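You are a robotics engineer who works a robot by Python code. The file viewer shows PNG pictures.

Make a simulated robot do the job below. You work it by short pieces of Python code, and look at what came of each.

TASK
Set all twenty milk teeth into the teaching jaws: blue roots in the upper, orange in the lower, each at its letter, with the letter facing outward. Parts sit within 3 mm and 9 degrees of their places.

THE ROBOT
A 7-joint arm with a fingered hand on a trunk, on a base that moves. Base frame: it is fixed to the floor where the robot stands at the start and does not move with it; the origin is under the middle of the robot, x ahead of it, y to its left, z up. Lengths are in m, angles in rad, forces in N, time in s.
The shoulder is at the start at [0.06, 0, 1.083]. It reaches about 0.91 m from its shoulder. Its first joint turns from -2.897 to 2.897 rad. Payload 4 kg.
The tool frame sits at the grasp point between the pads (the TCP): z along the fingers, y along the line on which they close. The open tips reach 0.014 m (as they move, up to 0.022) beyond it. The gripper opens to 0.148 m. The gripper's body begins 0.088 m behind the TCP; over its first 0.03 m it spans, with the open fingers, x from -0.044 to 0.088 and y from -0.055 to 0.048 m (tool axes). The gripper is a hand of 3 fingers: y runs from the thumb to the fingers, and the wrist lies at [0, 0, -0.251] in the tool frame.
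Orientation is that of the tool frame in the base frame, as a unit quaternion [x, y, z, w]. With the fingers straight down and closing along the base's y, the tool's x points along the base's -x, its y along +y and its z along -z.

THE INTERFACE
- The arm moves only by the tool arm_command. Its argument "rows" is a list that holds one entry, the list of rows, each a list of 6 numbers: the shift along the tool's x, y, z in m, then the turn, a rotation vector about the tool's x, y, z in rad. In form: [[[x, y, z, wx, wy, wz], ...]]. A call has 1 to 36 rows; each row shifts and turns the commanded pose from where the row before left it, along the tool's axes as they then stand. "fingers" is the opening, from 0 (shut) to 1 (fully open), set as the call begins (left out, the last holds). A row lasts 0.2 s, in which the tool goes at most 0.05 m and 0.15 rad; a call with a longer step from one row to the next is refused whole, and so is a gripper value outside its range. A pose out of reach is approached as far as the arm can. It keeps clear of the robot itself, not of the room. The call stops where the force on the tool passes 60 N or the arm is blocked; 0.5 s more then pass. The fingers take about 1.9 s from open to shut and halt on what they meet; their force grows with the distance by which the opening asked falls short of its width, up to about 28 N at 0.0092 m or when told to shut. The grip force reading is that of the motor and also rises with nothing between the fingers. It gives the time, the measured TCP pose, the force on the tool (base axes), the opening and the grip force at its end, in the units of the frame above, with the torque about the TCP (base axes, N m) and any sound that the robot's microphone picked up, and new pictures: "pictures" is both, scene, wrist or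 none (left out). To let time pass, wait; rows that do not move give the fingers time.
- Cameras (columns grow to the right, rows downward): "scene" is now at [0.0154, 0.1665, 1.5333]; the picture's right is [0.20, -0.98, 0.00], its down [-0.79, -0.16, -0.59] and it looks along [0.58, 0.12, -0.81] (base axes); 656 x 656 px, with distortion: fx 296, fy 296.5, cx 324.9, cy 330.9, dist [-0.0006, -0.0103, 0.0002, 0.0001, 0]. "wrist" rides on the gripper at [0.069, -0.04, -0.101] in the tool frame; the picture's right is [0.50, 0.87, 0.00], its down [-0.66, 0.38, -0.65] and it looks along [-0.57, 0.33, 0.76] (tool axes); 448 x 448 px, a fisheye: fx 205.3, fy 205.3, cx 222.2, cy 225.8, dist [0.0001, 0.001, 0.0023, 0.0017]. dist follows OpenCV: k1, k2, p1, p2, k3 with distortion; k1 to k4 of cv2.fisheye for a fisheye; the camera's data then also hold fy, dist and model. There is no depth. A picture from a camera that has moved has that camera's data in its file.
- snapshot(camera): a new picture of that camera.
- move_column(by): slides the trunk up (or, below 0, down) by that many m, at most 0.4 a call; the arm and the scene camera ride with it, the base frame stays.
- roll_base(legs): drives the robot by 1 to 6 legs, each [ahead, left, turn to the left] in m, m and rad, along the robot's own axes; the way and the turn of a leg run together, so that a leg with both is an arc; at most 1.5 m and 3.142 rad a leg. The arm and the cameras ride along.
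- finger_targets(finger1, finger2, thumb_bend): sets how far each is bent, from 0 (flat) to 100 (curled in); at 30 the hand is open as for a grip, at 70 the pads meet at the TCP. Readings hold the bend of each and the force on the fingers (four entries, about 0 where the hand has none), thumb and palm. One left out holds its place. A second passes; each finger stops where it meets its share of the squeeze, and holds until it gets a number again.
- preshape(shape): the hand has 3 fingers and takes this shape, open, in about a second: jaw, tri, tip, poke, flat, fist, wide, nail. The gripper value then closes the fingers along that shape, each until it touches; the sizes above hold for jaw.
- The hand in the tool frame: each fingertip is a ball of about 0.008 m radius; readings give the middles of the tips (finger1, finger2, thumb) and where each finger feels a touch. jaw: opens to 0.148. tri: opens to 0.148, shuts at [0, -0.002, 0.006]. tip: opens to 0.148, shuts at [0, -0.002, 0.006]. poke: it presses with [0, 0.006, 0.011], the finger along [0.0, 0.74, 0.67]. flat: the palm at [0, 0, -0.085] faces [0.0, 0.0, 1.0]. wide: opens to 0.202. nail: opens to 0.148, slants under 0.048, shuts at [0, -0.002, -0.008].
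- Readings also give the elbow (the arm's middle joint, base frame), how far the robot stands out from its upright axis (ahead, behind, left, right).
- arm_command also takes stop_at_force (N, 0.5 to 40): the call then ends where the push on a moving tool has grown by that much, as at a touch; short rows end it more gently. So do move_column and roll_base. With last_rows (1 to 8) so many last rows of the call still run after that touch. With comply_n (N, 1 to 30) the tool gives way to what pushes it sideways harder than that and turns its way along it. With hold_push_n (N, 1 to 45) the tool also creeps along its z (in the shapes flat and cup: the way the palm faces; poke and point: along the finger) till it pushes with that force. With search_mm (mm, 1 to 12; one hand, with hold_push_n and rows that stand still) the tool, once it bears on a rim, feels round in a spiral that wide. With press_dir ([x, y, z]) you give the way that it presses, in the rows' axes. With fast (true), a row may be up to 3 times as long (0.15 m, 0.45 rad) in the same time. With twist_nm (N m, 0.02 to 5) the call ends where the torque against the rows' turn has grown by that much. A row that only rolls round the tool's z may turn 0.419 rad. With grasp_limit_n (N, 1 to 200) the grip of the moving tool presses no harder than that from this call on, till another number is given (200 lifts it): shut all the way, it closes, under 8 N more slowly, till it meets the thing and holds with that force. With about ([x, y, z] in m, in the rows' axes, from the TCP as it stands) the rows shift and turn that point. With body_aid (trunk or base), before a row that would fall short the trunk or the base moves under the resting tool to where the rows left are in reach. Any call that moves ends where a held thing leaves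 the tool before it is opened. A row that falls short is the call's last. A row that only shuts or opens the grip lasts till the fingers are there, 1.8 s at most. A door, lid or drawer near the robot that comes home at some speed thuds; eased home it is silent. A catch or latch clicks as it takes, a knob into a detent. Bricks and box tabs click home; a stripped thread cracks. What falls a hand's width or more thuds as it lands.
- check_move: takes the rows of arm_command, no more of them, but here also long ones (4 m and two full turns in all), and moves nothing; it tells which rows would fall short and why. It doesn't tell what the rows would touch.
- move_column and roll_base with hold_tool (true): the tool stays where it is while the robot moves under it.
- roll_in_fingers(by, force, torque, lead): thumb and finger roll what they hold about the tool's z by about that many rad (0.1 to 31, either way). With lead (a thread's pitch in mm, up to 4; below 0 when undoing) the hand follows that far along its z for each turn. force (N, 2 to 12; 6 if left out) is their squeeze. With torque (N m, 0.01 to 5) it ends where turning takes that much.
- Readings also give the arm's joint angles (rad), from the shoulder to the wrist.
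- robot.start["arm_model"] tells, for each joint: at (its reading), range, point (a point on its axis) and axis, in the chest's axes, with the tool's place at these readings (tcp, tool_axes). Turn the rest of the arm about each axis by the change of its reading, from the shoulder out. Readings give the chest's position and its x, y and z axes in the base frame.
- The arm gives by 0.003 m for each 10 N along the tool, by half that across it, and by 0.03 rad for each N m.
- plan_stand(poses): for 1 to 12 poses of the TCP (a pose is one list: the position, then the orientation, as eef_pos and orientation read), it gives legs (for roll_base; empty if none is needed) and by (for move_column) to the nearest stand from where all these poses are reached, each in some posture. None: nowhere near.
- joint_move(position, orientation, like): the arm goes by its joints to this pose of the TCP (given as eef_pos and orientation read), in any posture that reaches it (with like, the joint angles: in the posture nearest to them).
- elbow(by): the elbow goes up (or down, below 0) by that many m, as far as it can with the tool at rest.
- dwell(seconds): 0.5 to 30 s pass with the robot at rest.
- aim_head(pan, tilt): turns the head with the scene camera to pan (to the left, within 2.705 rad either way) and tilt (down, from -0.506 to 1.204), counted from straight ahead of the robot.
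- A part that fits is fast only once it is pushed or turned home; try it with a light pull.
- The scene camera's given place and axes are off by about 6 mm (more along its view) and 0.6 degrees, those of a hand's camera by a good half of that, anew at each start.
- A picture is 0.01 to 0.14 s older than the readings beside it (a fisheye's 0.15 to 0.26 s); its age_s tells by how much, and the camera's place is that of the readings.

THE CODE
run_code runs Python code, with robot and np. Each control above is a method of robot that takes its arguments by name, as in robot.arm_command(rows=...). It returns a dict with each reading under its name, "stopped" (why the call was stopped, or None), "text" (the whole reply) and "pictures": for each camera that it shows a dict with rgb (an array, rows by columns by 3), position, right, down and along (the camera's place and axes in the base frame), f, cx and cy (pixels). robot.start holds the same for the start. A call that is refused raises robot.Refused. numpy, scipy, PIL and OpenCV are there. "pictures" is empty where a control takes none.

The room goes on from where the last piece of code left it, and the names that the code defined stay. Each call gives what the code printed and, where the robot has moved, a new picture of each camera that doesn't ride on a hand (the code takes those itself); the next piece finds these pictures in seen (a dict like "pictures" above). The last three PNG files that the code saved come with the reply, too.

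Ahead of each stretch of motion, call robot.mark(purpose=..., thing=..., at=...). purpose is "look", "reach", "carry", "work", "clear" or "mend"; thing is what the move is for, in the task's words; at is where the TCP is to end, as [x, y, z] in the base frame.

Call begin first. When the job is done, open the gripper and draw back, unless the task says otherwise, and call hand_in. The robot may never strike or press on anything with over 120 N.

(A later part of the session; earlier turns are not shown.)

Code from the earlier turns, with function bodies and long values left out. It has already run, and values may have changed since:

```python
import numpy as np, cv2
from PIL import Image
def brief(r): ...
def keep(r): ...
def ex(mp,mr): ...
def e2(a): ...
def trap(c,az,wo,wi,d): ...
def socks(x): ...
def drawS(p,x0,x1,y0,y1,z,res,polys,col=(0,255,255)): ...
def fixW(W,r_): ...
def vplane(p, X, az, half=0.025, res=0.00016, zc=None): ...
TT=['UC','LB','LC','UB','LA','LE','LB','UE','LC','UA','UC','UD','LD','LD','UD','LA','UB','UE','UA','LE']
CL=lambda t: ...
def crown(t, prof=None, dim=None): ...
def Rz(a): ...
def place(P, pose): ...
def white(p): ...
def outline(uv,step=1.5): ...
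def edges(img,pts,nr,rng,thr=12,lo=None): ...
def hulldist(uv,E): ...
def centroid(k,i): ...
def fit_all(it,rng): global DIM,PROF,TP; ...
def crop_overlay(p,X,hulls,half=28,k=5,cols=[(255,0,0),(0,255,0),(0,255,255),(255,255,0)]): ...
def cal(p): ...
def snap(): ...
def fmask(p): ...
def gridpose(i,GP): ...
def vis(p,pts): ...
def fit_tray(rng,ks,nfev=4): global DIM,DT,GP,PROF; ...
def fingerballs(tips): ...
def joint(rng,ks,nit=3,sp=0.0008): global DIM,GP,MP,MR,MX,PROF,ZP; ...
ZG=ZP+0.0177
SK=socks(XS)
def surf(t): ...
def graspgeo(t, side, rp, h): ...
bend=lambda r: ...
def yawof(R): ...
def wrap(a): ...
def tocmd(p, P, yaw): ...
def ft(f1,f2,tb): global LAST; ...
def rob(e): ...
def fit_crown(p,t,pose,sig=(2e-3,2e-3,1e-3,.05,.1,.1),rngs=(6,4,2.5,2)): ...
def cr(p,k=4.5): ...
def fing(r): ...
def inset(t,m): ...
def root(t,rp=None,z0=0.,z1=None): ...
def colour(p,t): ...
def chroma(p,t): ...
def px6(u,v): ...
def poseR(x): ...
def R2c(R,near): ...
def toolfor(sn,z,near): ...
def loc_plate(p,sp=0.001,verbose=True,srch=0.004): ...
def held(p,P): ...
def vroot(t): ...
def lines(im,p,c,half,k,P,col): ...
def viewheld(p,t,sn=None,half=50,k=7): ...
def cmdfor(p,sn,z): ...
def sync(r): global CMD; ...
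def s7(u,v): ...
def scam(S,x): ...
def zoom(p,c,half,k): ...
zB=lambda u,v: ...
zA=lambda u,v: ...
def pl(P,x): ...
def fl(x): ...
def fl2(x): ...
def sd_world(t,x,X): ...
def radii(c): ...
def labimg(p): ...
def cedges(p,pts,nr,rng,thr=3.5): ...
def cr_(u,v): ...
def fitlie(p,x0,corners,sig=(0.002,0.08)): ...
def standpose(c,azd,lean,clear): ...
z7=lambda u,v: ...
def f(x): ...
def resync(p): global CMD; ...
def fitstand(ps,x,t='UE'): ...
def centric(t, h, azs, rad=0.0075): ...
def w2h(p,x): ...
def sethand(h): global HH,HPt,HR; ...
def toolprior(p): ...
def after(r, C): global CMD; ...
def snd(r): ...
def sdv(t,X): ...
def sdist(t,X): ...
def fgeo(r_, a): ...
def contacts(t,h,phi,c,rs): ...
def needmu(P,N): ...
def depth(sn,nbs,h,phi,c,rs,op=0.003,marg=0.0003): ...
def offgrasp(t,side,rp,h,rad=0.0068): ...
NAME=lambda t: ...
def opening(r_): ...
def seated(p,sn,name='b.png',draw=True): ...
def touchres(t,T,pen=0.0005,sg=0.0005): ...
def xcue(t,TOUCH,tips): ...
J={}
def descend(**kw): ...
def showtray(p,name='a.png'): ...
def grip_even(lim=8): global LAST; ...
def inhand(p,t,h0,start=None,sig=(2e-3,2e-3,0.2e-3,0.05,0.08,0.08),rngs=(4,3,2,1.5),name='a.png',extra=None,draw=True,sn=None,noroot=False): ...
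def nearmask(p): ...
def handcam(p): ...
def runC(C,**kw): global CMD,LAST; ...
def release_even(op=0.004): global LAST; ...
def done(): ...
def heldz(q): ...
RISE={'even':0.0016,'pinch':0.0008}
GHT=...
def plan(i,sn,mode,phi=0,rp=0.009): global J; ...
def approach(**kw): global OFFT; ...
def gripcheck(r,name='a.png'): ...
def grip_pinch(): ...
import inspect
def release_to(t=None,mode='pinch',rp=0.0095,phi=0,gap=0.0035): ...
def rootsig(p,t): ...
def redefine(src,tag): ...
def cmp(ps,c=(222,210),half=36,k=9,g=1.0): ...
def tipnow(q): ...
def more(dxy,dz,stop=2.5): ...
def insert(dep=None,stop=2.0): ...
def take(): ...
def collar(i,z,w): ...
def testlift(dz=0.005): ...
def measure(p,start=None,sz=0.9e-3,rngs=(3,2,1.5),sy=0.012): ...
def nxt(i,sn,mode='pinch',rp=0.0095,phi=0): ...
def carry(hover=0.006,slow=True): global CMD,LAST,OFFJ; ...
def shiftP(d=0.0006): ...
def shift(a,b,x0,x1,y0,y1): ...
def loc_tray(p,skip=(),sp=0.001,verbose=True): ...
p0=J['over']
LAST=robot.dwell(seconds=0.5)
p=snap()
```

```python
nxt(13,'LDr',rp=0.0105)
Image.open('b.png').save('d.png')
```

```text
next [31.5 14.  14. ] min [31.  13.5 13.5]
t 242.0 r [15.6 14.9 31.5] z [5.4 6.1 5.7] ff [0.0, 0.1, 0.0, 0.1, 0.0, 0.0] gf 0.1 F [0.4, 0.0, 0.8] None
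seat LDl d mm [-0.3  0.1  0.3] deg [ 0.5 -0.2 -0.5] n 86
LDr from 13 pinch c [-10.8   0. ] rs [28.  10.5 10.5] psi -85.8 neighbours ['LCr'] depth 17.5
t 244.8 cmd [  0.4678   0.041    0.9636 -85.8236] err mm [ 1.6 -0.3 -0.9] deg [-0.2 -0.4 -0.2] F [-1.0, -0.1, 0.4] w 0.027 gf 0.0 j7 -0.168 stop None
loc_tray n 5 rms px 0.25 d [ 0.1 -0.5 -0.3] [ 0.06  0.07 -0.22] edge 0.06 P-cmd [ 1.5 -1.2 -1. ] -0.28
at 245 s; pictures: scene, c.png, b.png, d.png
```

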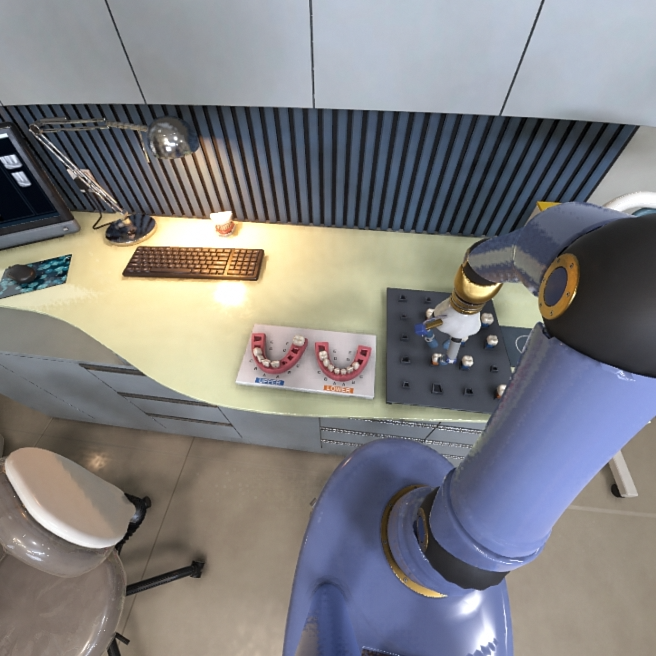

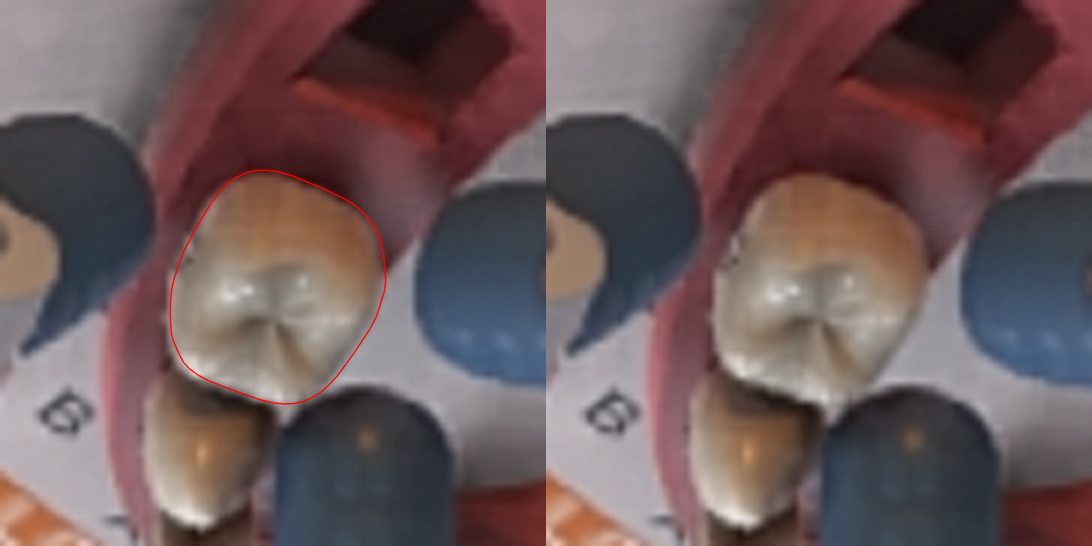

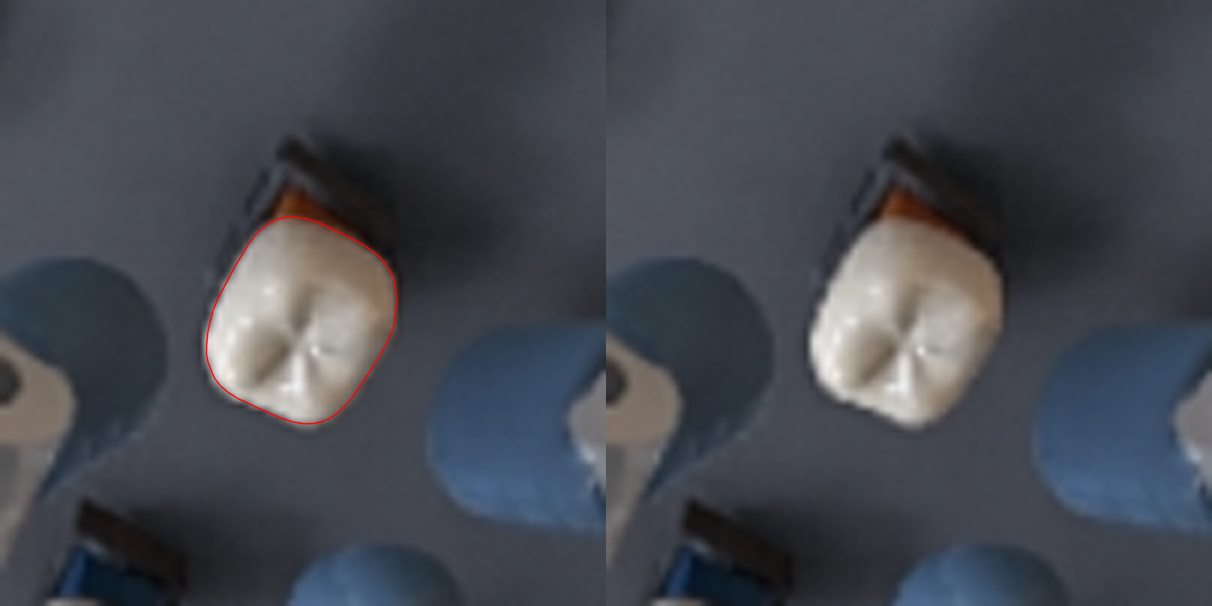

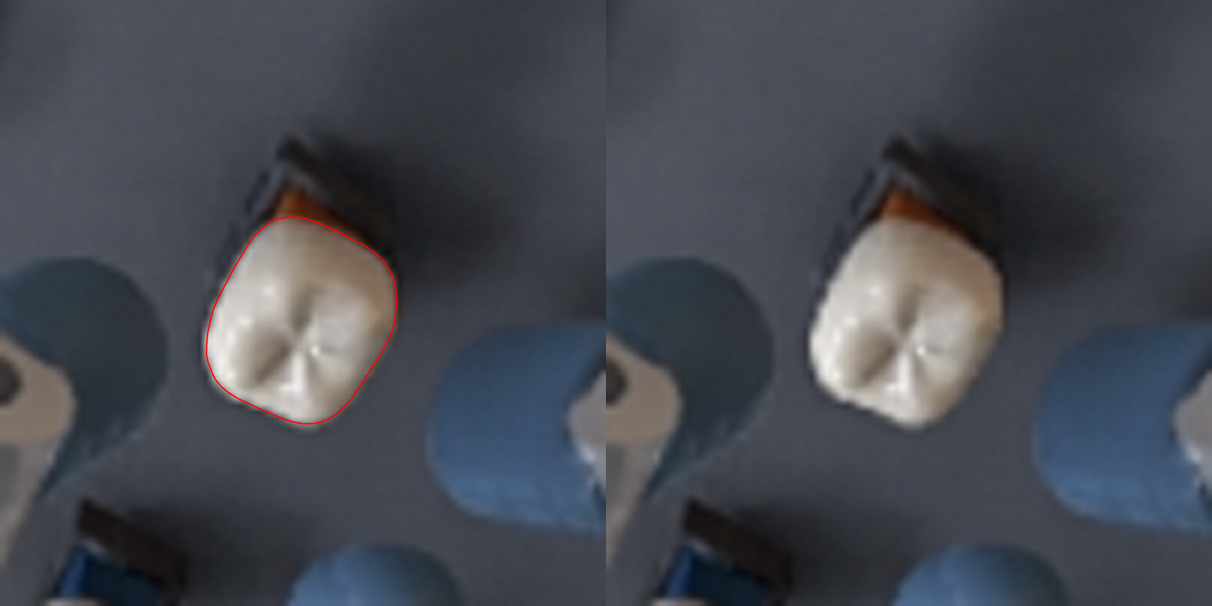

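```python
RISE['pinch']=0.0005;GHT.update({'UB':0.0038,'UC':0.0056})
shiftP(0.0004)
ok=take();print(J['touch'])
if ok:
    p=carry(0.006)
    if p is not None: cmp([J['held'],p],c=(216,206))
```

```text
t 245.9 cmd [  0.4672   0.0419   0.9345 -85.5455] err mm [ 0.1  0.1 -1.5] deg [-0.  -0.6 -0.5] F [-0.3, -0.9, -0.5] w 0.027 gf 0.0 j7 -0.19 stop None
  r [15.6 14.9 31.5] z [5.4 6.1 5.7] ff [0.0, 0.0, 0.1, 0.1, 0.0, 0.0] touch None
loc_tray n 5 rms px 0.36 d [ 0.  -0.8  0.9] [-0.1   0.05 -0.03] edge 0.07 P-cmd [ 1.2 -0.5 -0.1] -0.43
tooth in hand frame [  0.4 -10.4 -14.4] (picture only [  0.8 -10.2 -14.8] ) planned [  0.  -10.8 -14. ]
t 247.2 r [ 9.8 12.3 22.6] z [7.2 7.6 6.4] ff [3.8, 3.2, 0.0, 0.0, 5.7, 0.1] gf 6.5 F [0.2, 0.3, 2.1] None
  normal slopes deg [ 1.  6. -8.]
inhand d [ 0.4  1.3 -0.4] yaw,tilts [ 0.3 -3.9  1.6] tip d [-0.2 -0.1 -0.3] n 62 0 rms 0.35 None cue [-1.6 -0.2]
grip ok True
[[[0.0045, 0.0009, 0.0073], [-0.0076, 0.0007, 0.0082], [-0.0012, -0.0184, 0.0056]]]
t 250.6 cmd [  0.4247   0.2268   0.9513 -18.2215] err mm [ 1.3  0.  -2.4] deg [-0.4 -0.4 -0.2] F [0.3, 0.9, -0.8] w 0.0155 gf 7.4 j7 -0.787 stop None
  r [ 9.4 10.9 24. ] z [7.2 8.5 6.2] ff [3.7, 4.1, 0.0, 0.0, 7.0, 0.0] touch [[0.0057, 0.0002, 0.0071], [-0.0081, -0.0001, 0.0068], [-0.0006, -0.0193, 0.0051]]
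loc_plate n 14 rms px 0.08 d [0.5 0.6 2.4] [ 0.12  0.02 -0.13] P-cmd [1.9 0.9 0. ] [-0.24 -0.4  -0.34]
inhand d [ 1.3  0.5 -1.1] yaw,tilts [-1.3 -2.5 -1. ] tip d [ 1.7 -0.4 -1. ] n 65 25 rms 0.44 0.53 cue [0.2 0.3]
tip [ 2.3 -0.2  7. ] crown [ 1.2 -0.2 27.4]
at 251 s; pictures: scene, a.png, b.png
```

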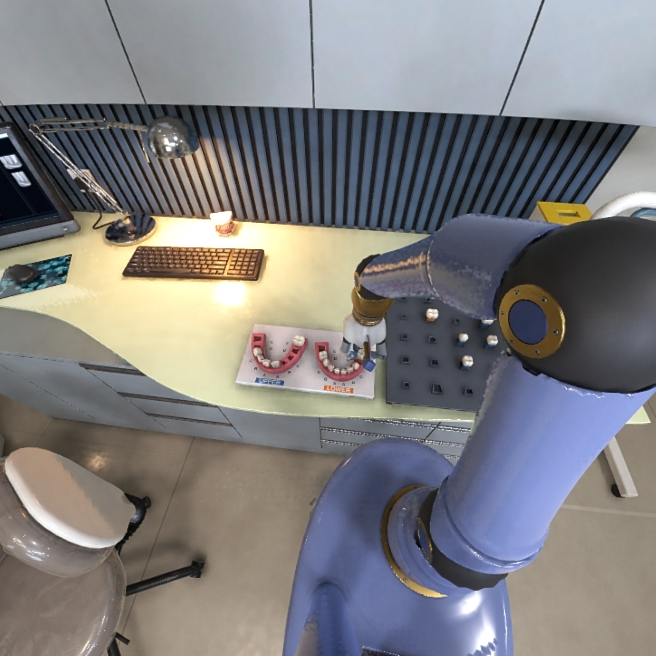

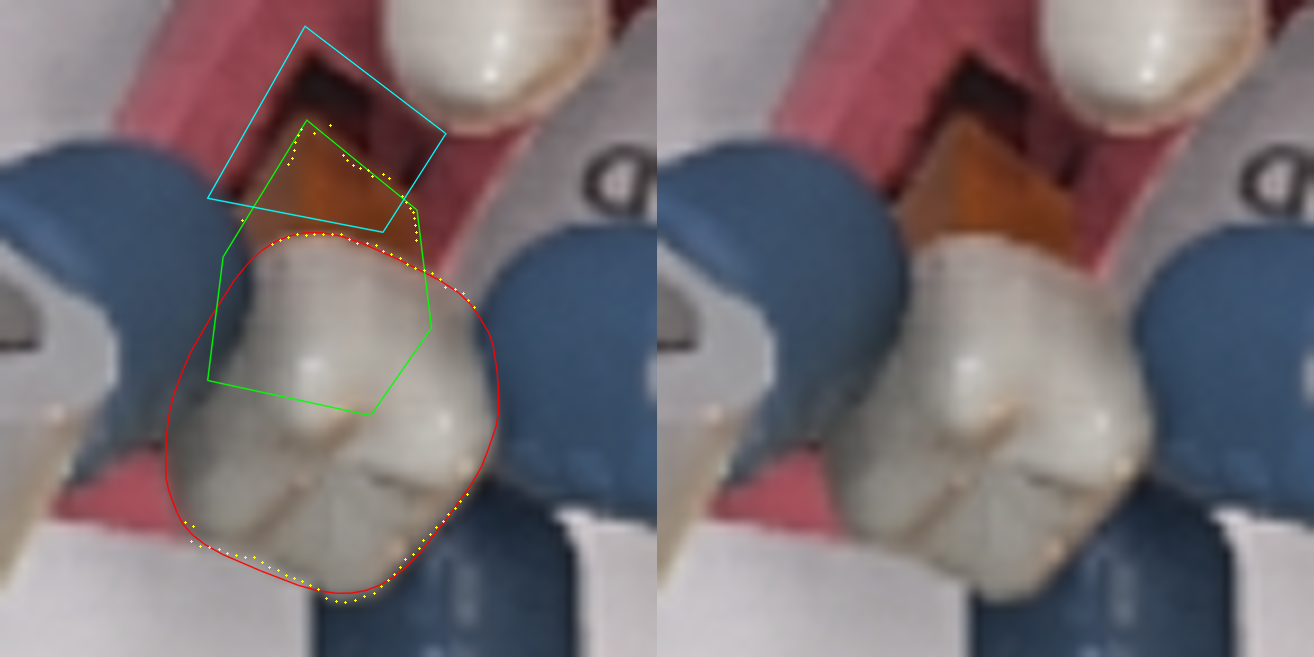

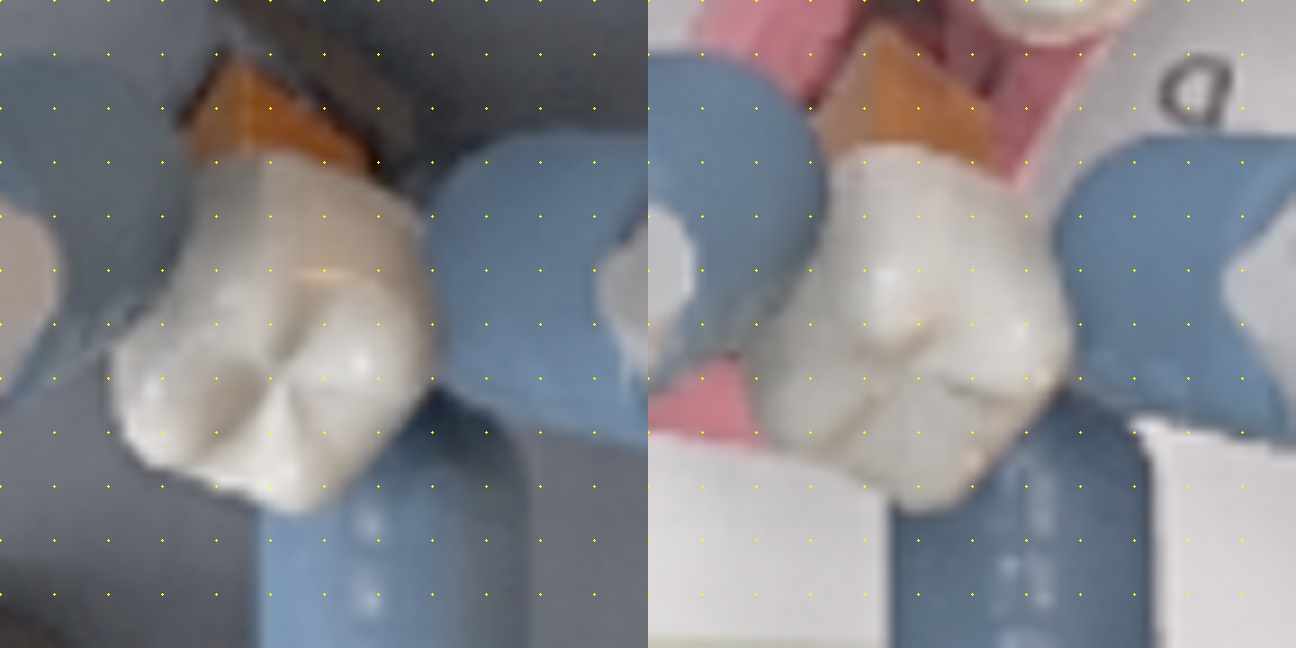

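```python
def rootsig(p,t):
    key='rt'+t[0]
    if key not in p:
        im=p['rgb'].astype(np.float32)
        p[key]=(im[...,2]-im[...,0])/(im[...,2]+im[...,0]+20)*100 if t[0]=='U' else 20*np.tanh(((im[...,1]-im[...,2])/(im[...,1]+im[...,2]+20)-0.01)/0.10)
    return p[key]
redefine(inspect.getsource(carry).replace("rows=torows(C)+[[0.]*6]","rows=torows(C)+[[0.]*6]*3"),'carry4')
redefine(inspect.getsource(approach).replace("hold=1","hold=3"),'approach4')
redefine(inspect.getsource(descend).replace("hold=1","hold=2"),'descend4')
LAST=robot.dwell(seconds=0.5);brief(LAST);p=snap();loc_plate(p,sp=0.0008)
J['over']=p;OFFJ=p['P']-p['cmd'][:3];measure(p,sz=0.6e-3);None
```

```text
t 251.1 cmd [  0.4247   0.2268   0.9513 -18.2215] err mm [ 1.2 -0.1 -1.9] deg [-0.3 -0.4 -0.3] F [0.8, 0.3, 0.0] w 0.0155 gf 7.5 j7 -0.787 stop None
loc_plate n 13 rms px 0.03 d [ 0.3  0.5 -0. ] [ 0.01 -0.01 -0.07] P-cmd [ 1.7  0.9 -2. ] [-0.28 -0.46 -0.36]
inhand d [ 0.2 -0.1  0.1] yaw,tilts [-1.1 -4.2  1.5] tip d [-0.3 -1.6  0.2] n 63 44 rms 0.49 0.48 cue [-0.3 -0.3]
tip [-0.2 -0.7  6. ] crown [-0.4 -0.5 26.5]
at 251 s; pictures: scene, a.png
```

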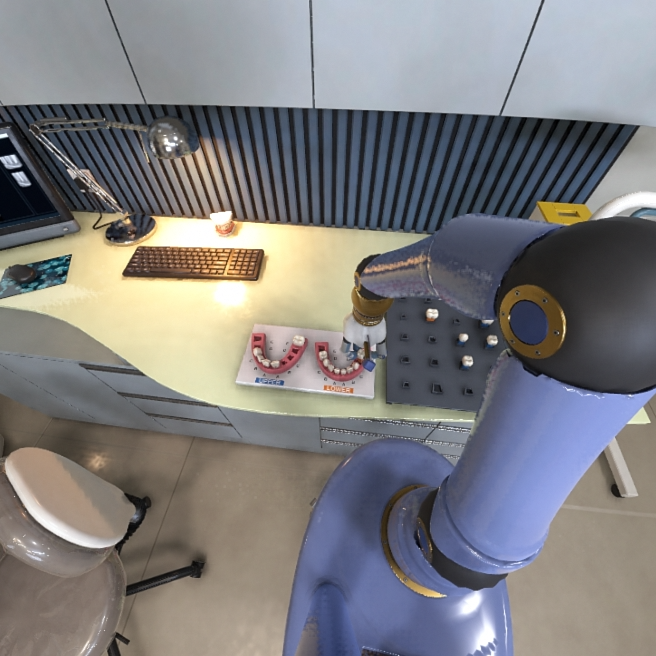

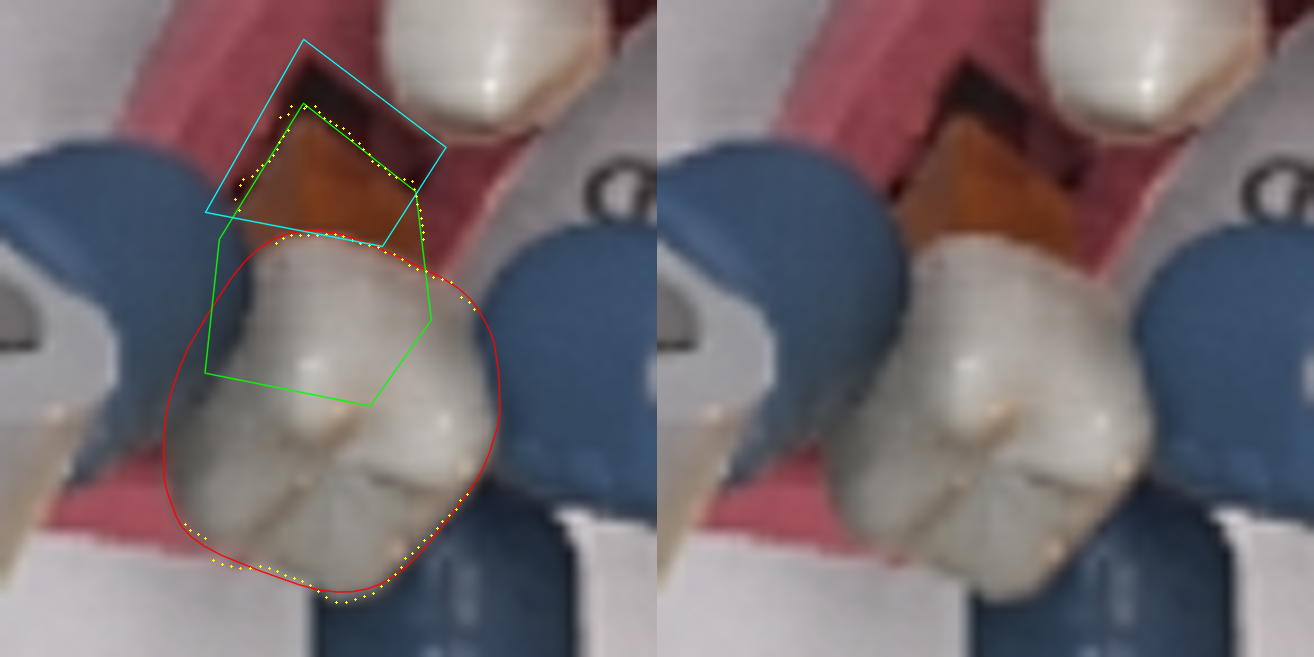

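```python
src=inspect.getsource(inhand)
src=src.replace("E2,ok=edges(rootsig(p,t),pts,nr,rg,thr=4);ok&=vis","E2,ok=edges(rootsig(p,t),pts,nr,rg,thr=4) if (t[0]=='U' or rg>2) else cedges(q,pts-0.4*nr,nr,1.3);ok&=vis")
redefine(src,'inhand3')
measure(J['over'],sz=0.6e-3,rngs=(3,2,1.5,1.5));None
```

```text
inhand d [ 0.5 -0.1 -0.1] yaw,tilts [-1.2 -4.4  0.6] tip d [ 0.3 -1.6 -0. ] n 63 44 rms 0.47 0.27 cue [-0.2 -0.2]
tip [ 0.4 -0.9  5.9] crown [-0.1 -0.5 26.4]
at 251 s; pictures: a.png
```

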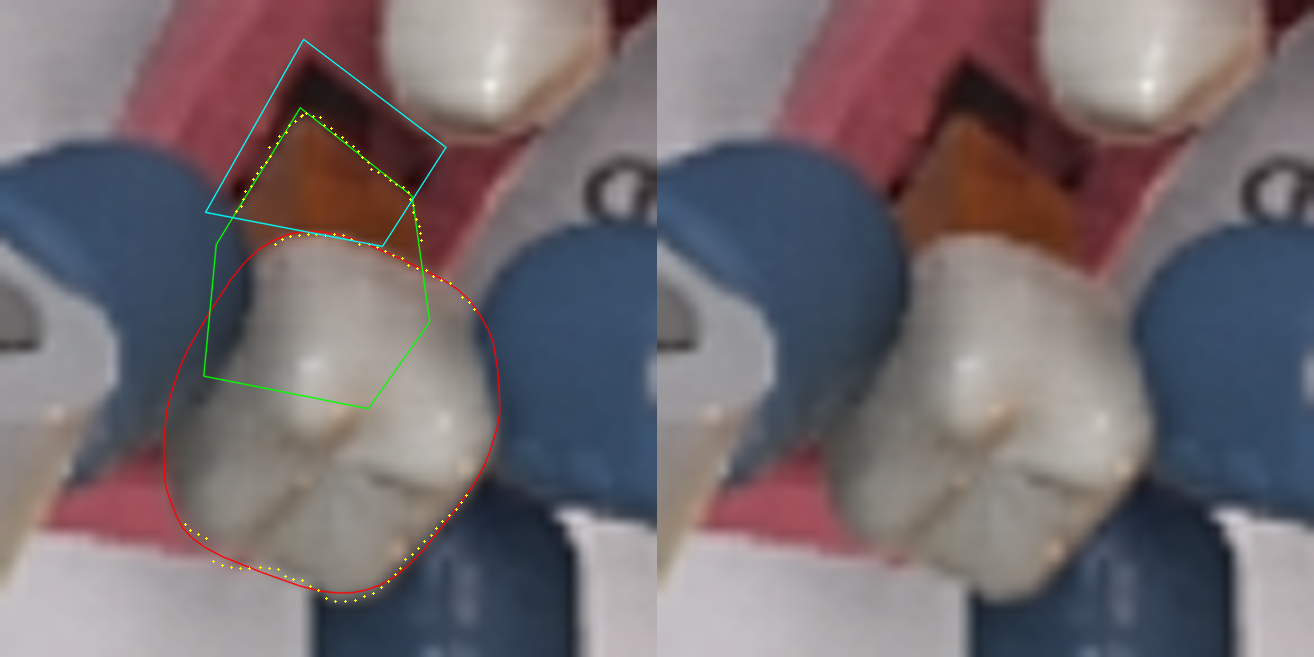

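```python
redefine(inspect.getsource(insert).replace("0.0005*aw","0.0003*aw"),'insert4')
redefine(inspect.getsource(measure).replace("sz=0.9e-3,rngs=(3,2,1.5)","sz=0.6e-3,rngs=(4,3,2,1.5,1.5)"),'measure4')
r=insert(dep=0.012)
```

```text
t 253.6 cmd [  0.425    0.2272   0.9336 -16.3648] err mm [ 2.1 -0.6 -1.3] deg [-0.2 -0.4 -0.3] F [-1.1, 0.1, 0.8] w 0.0155 gf 7.7 j7 -0.864 stop None
  r [ 9.4 10.9 24. ] z [7.2 8.5 6.2] ff [3.9, 4.0, 0.0, 0.1, 7.4, 0.1] touch [[0.0064, -0.0008, 0.007], [-0.0079, -0.0005, 0.0073], [-0.0007, -0.019, 0.0056]]
loc_plate n 12 rms px 0.05 d [-0.1  0.8  0.4] [ 0.01  0.01 -0.05] P-cmd [ 2.1  1.  -1.3] [-0.18 -0.44 -0.44]
tip now [  0.6   0.2 -11.4]
held vs estimate mm [ 0.2 -0.   0.2] [-0.3  0.2  0.7]
at 254 s; pictures: scene, a.png
```

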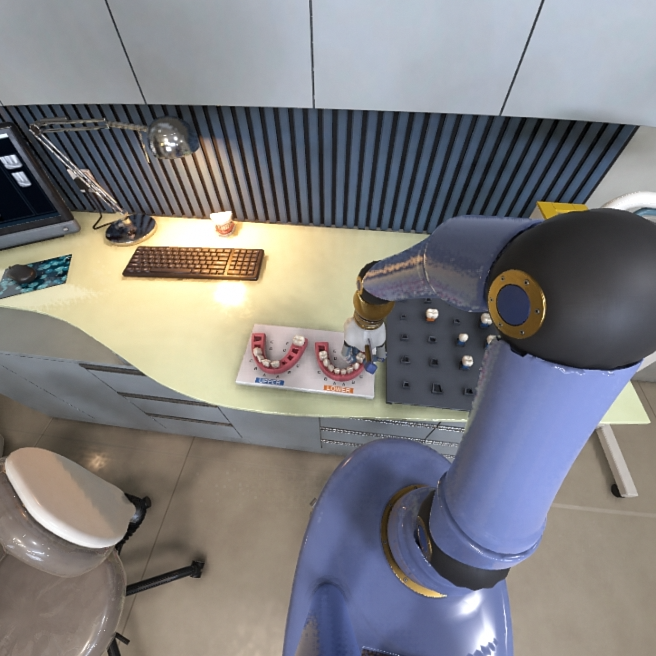

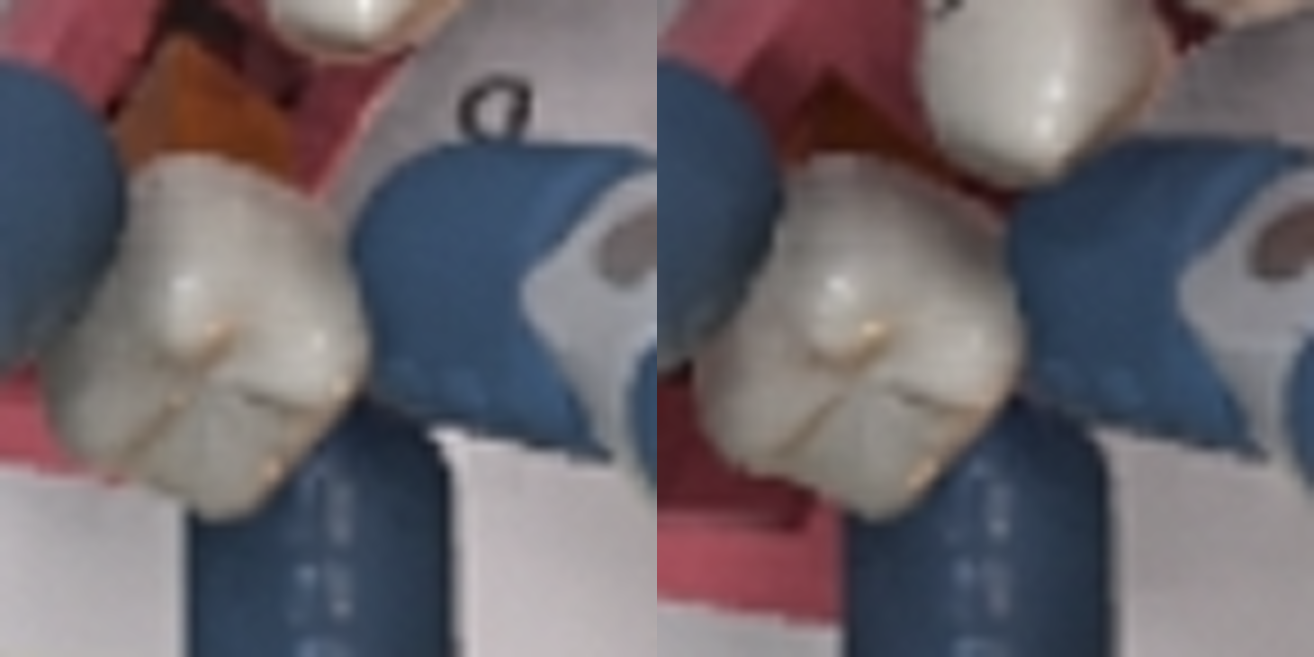

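```python
def nxt(i,sn,mode='pinch',rp=0.0095,phi=0,gap=0.0035):
    d=release_to(TT[i],rp=rp,gap=gap)
    Image.open('b.png').save('c.png')
    if abs(d[2])<0.0018:
        plan(i,sn,mode,phi=phi,rp=rp);p=approach();showtray(p,'b.png')
nxt(19,'LEr',rp=0.0125,gap=0.004)
```

```text
next [36.  16.5 16.5] min [31.  13.5 13.5]
t 254.8 r [18.8 18.3 38.1] z [6.5 5.9 6.2] ff [0.0, 0.0, 0.1, 0.0, 0.1, 0.0] gf 0.1 F [-0.7, -1.0, 0.2] None
seat LDr d mm [ 0.1 -0.1 -1. ] deg [-0.3  0.3  0.3] n 89
LEr from 19 pinch c [-12.4   0. ] rs [32.  12.5 12.5] psi -85.8 neighbours ['LDr'] depth 18.0
t 257.7 cmd [  0.4116  -0.1027   0.9638 -85.8236] err mm [ 2.1  1.  -0.4] deg [-0.2 -0.3 -0. ] F [0.3, -0.1, 0.1] w 0.0337 gf 0.1 j7 -0.62 stop None
loc_tray n 3 rms px 0.24 d [ 0.4 -1.1  0.2] [-0.07  0.07 -0.03] edge -0.03 P-cmd [ 1.6 -0.5 -0.5] -0.07
at 258 s; pictures: scene, c.png, b.png
```

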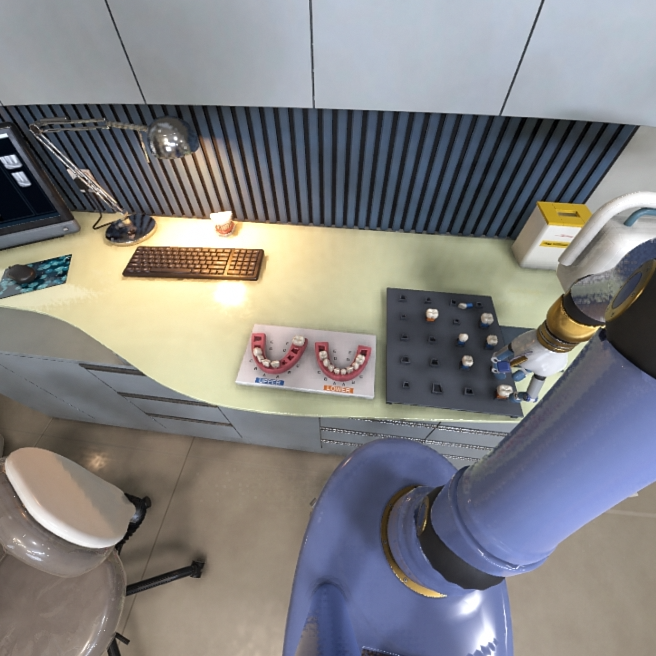

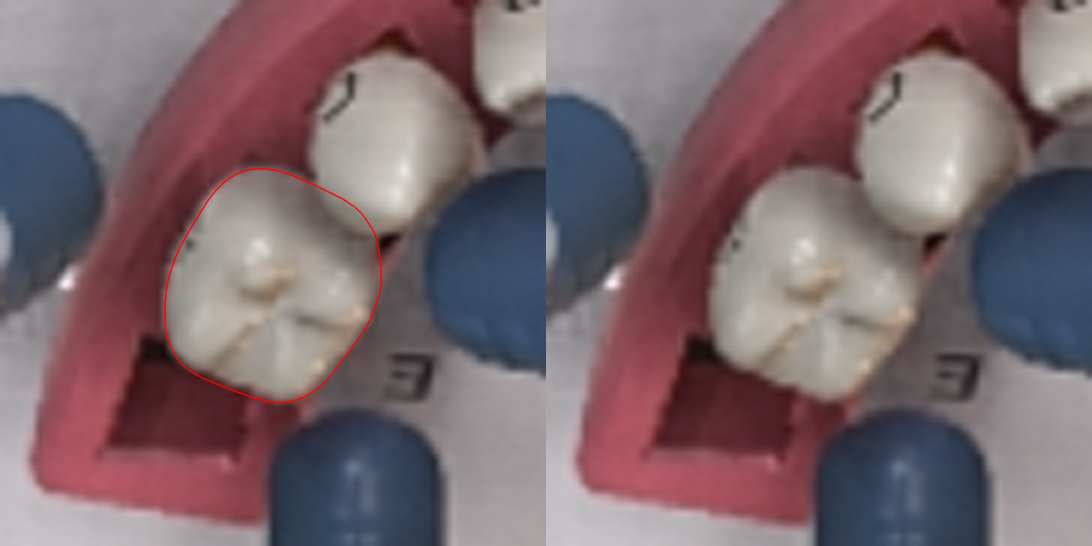

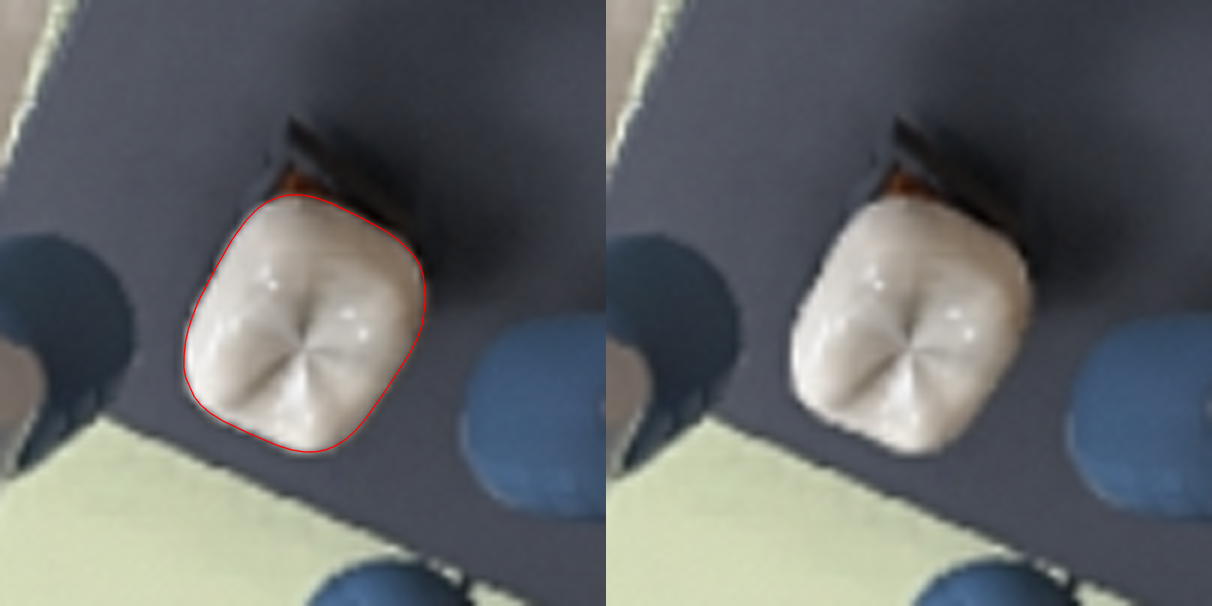

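```python
shiftP(0.0006)
ok=take();print(J['touch'])
if ok:
    p=carry(0.006)
    if p is not None: cmp([J['held'],p],c=(214,204))
```

```text
t 259.0 cmd [  0.4109  -0.1033   0.9345 -85.7526] err mm [ 1.8  0.2 -0.3] deg [-0.4 -0.4 -0.1] F [0.3, 0.4, -0.1] w 0.0337 gf 0.1 j7 -0.653 stop None
  r [17.5 17.8 38.1] z [5.8 6.  6.2] ff [0.0, 0.0, 0.1, 0.0, 0.1, 0.1] touch None
loc_tray n 3 rms px 0.3 d [ 0.3 -0.6 -0.2] [-0.11  0.12 -0.05] edge -0.01 P-cmd [ 1.7 -0.7 -1. ] -0.14
tooth in hand frame [ -0.2 -11.8 -14.2] (picture only [ -0.3 -11.9 -13.9] ) planned [  0.  -12.4 -14.5]
t 260.3 r [14.  15.3 27.1] z [7.7 7.9 7.3] ff [3.1, 2.7, 0.0, 0.0, 5.5, 0.0] gf 5.7 F [-0.1, -0.5, 2.5] None
  normal slopes deg [  2. -17.  -8.]
inhand d [-0.   1.3 -0.5] yaw,tilts [-0.1 -4.   1. ] tip d [-0.3 -0.1 -0.5] n 90 0 rms 0.38 None cue [-1.1  0.6]
grip ok True
[[[0.0081, 0.0023, 0.0079], [-0.0096, 0.0015, 0.0062], [-0.0002, -0.0211, 0.0065]]]
t 264.4 cmd [ 0.4515  0.2215  0.9509 -6.9298] err mm [ 1.9  1.1 -1.3] deg [ 0.1 -0.1 -0.1] F [-0.1, 0.0, 0.4] w 0.0207 gf 7.6 j7 -1.047 stop None
  r [12.3 14.  28.3] z [7.1 8.3 7.6] ff [4.2, 3.7, 0.0, 0.1, 7.4, 0.0] touch [[0.0085, 0.0009, 0.0073], [-0.0104, 0.0005, 0.0082], [0.0, -0.022, 0.0057]]
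loc_plate n 11 rms px 0.05 d [ 0.1  0.6 -0.1] [-0.   -0.01 -0.07] P-cmd [ 1.9  0.7 -2.1] [-0.02 -0.26 -0.28]
inhand d [ 0.6  0.7 -1.1] yaw,tilts [-1.5 -4.1  0.3] tip d [ 0.5 -0.7 -1.1] n 90 46 rms 0.47 0.22 cue [-2.1  0.2]
tip [ 1.1 -1.   4.3] crown [ 0.8 -0.9 24.8]
at 264 s; pictures: scene, a.png, b.png
```

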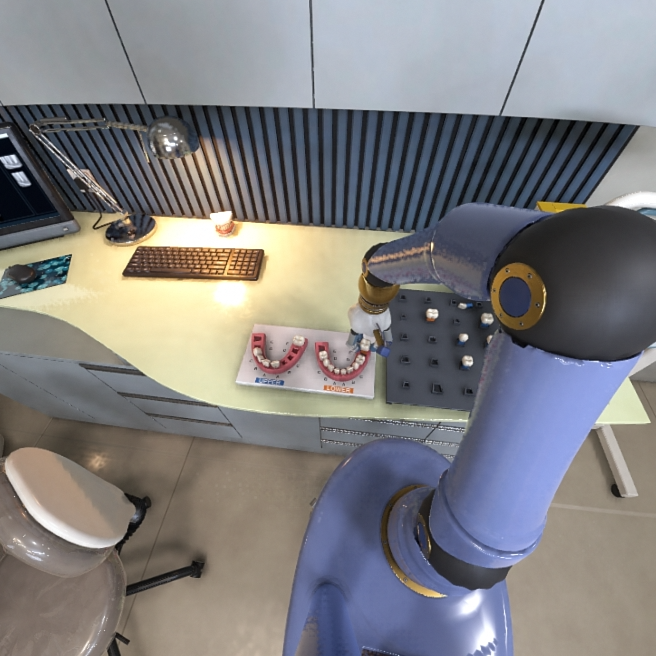

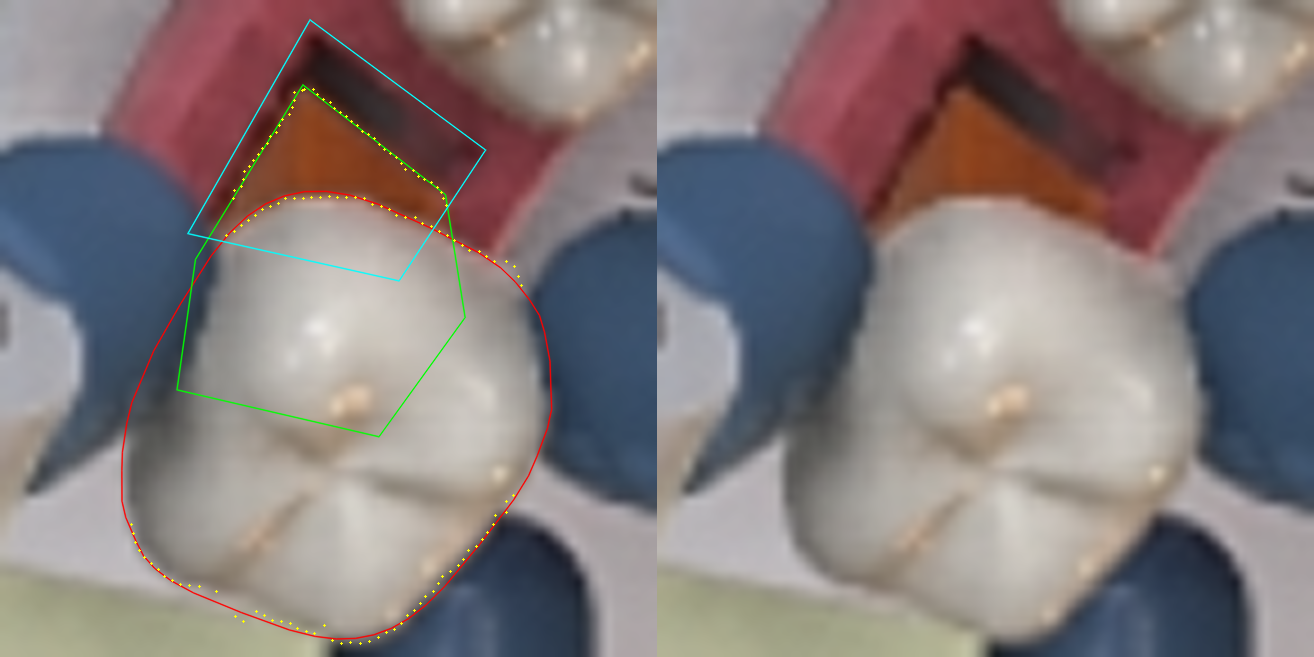

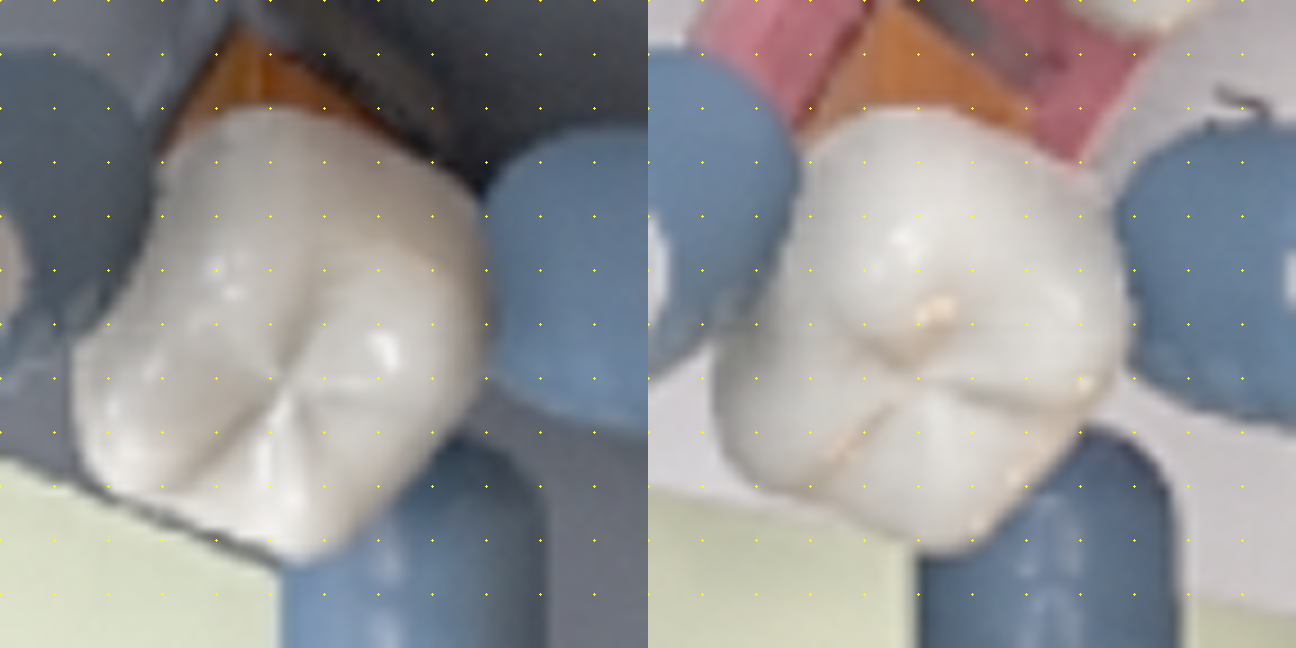

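```python
r=insert(dep=0.0125)
if not r['stopped'] and J['tip'][2]<-0.008: nxt(5,'LEl',rp=0.0125,gap=0.004)
```

```text
t 266.5 cmd [ 0.451   0.2225  0.9441 -5.2607] err mm [ 1.6  1.4 -2.3] deg [-0.3 -0.3 -0.1] F [0.4, 1.6, 0.1] w 0.0211 gf 5.2 j7 -1.1 stop stopped in row 8: the force on the tool changed by as much as was asked; the commanded pose now lies on the row's line, as far along as the tool got
  r [12.4 12.  29.2] z [7.8 6.8 5.7] ff [3.8, 1.6, 0.0, 0.0, 4.1, 0.0] touch [[0.0092, -0.0001, 0.0073], [-0.007, 0.0001, 0.0062], [-0.0013, -0.0232, 0.0059]]
loc_plate n 12 rms px 0.05 d [-0.2  0.6 -0.5] [-0.01 -0.01 -0.02] P-cmd [ 2.   0.6 -2.8] [-0.25 -0.41 -0.19]
tip now [ 0.4 -0.1 -3.1]
held vs estimate mm [ 0.4 -0.6 -0.2] [0.1 1.4 1.3]
at 266 s; pictures: scene, a.png
```

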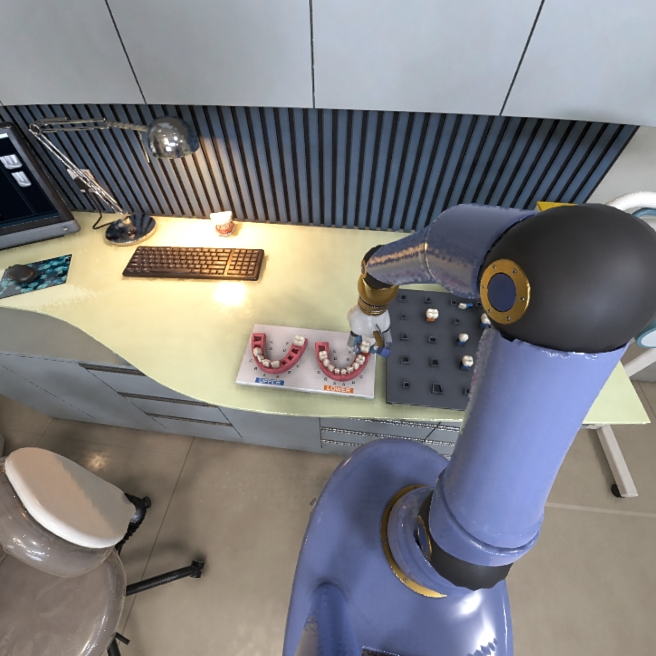

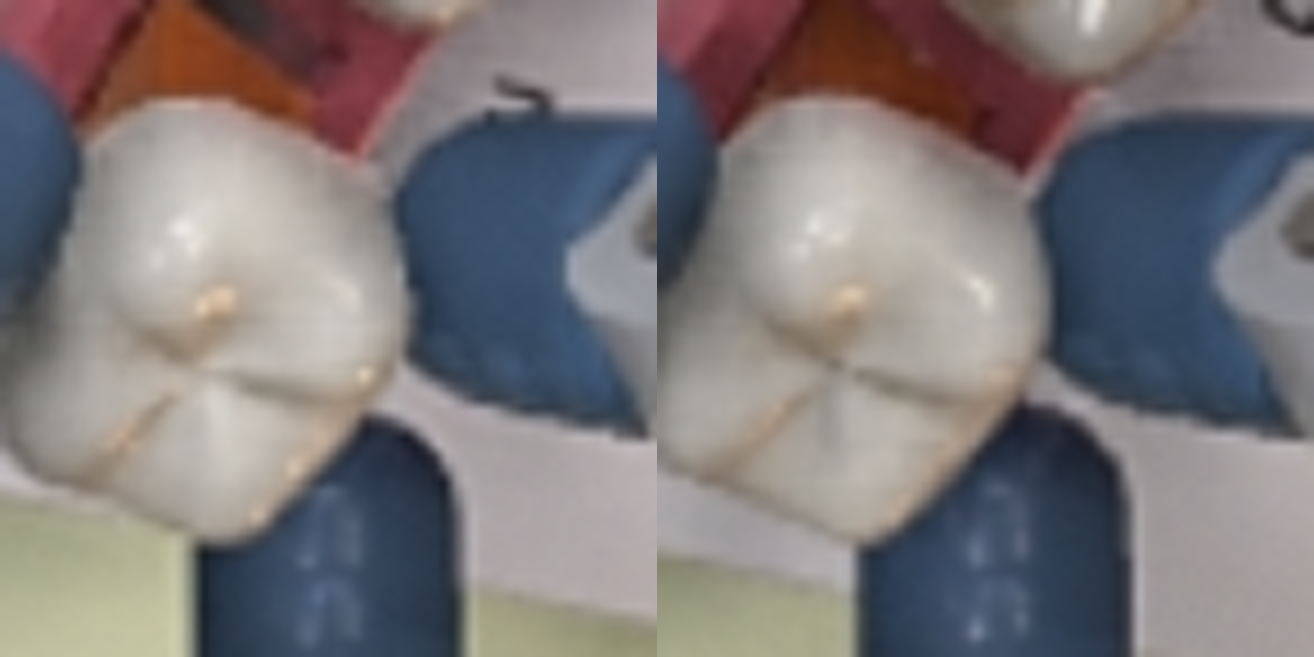

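```python
q=J['in'];J['touch']=[LAST.get('touch')]
hb=HH.copy()
h=inhand(q,J['t'],hb,sig=(2e-3,3e-3,0.8e-3,0.03,0.12,0.04),extra=xcue(J['t'],J['touch'],q['tips']),sn=J['sn'],rngs=(4,3,2,1.5),noroot=False);sethand(h)
print(((held(q,np.array([[0,0,-0.0205],[0,0,0]]))-np.r_[SK[J['sn']]['c'],ZG])*1e3).round(1))
cmp([J['over'],q],c=(212,200),half=44,k=7)
```

```text
inhand d [ 0.3 -0.7 -0.3] yaw,tilts [-0.   2.1  1.4] tip d [-0.2  0.1 -0.3] n 92 29 rms 0.42 0.49 cue [-0.8  0.9]
[[ 0.3  0.  -3.4]
 [ 0.7 -0.7 17.1]]
at 266 s; pictures: a.png, b.png
```

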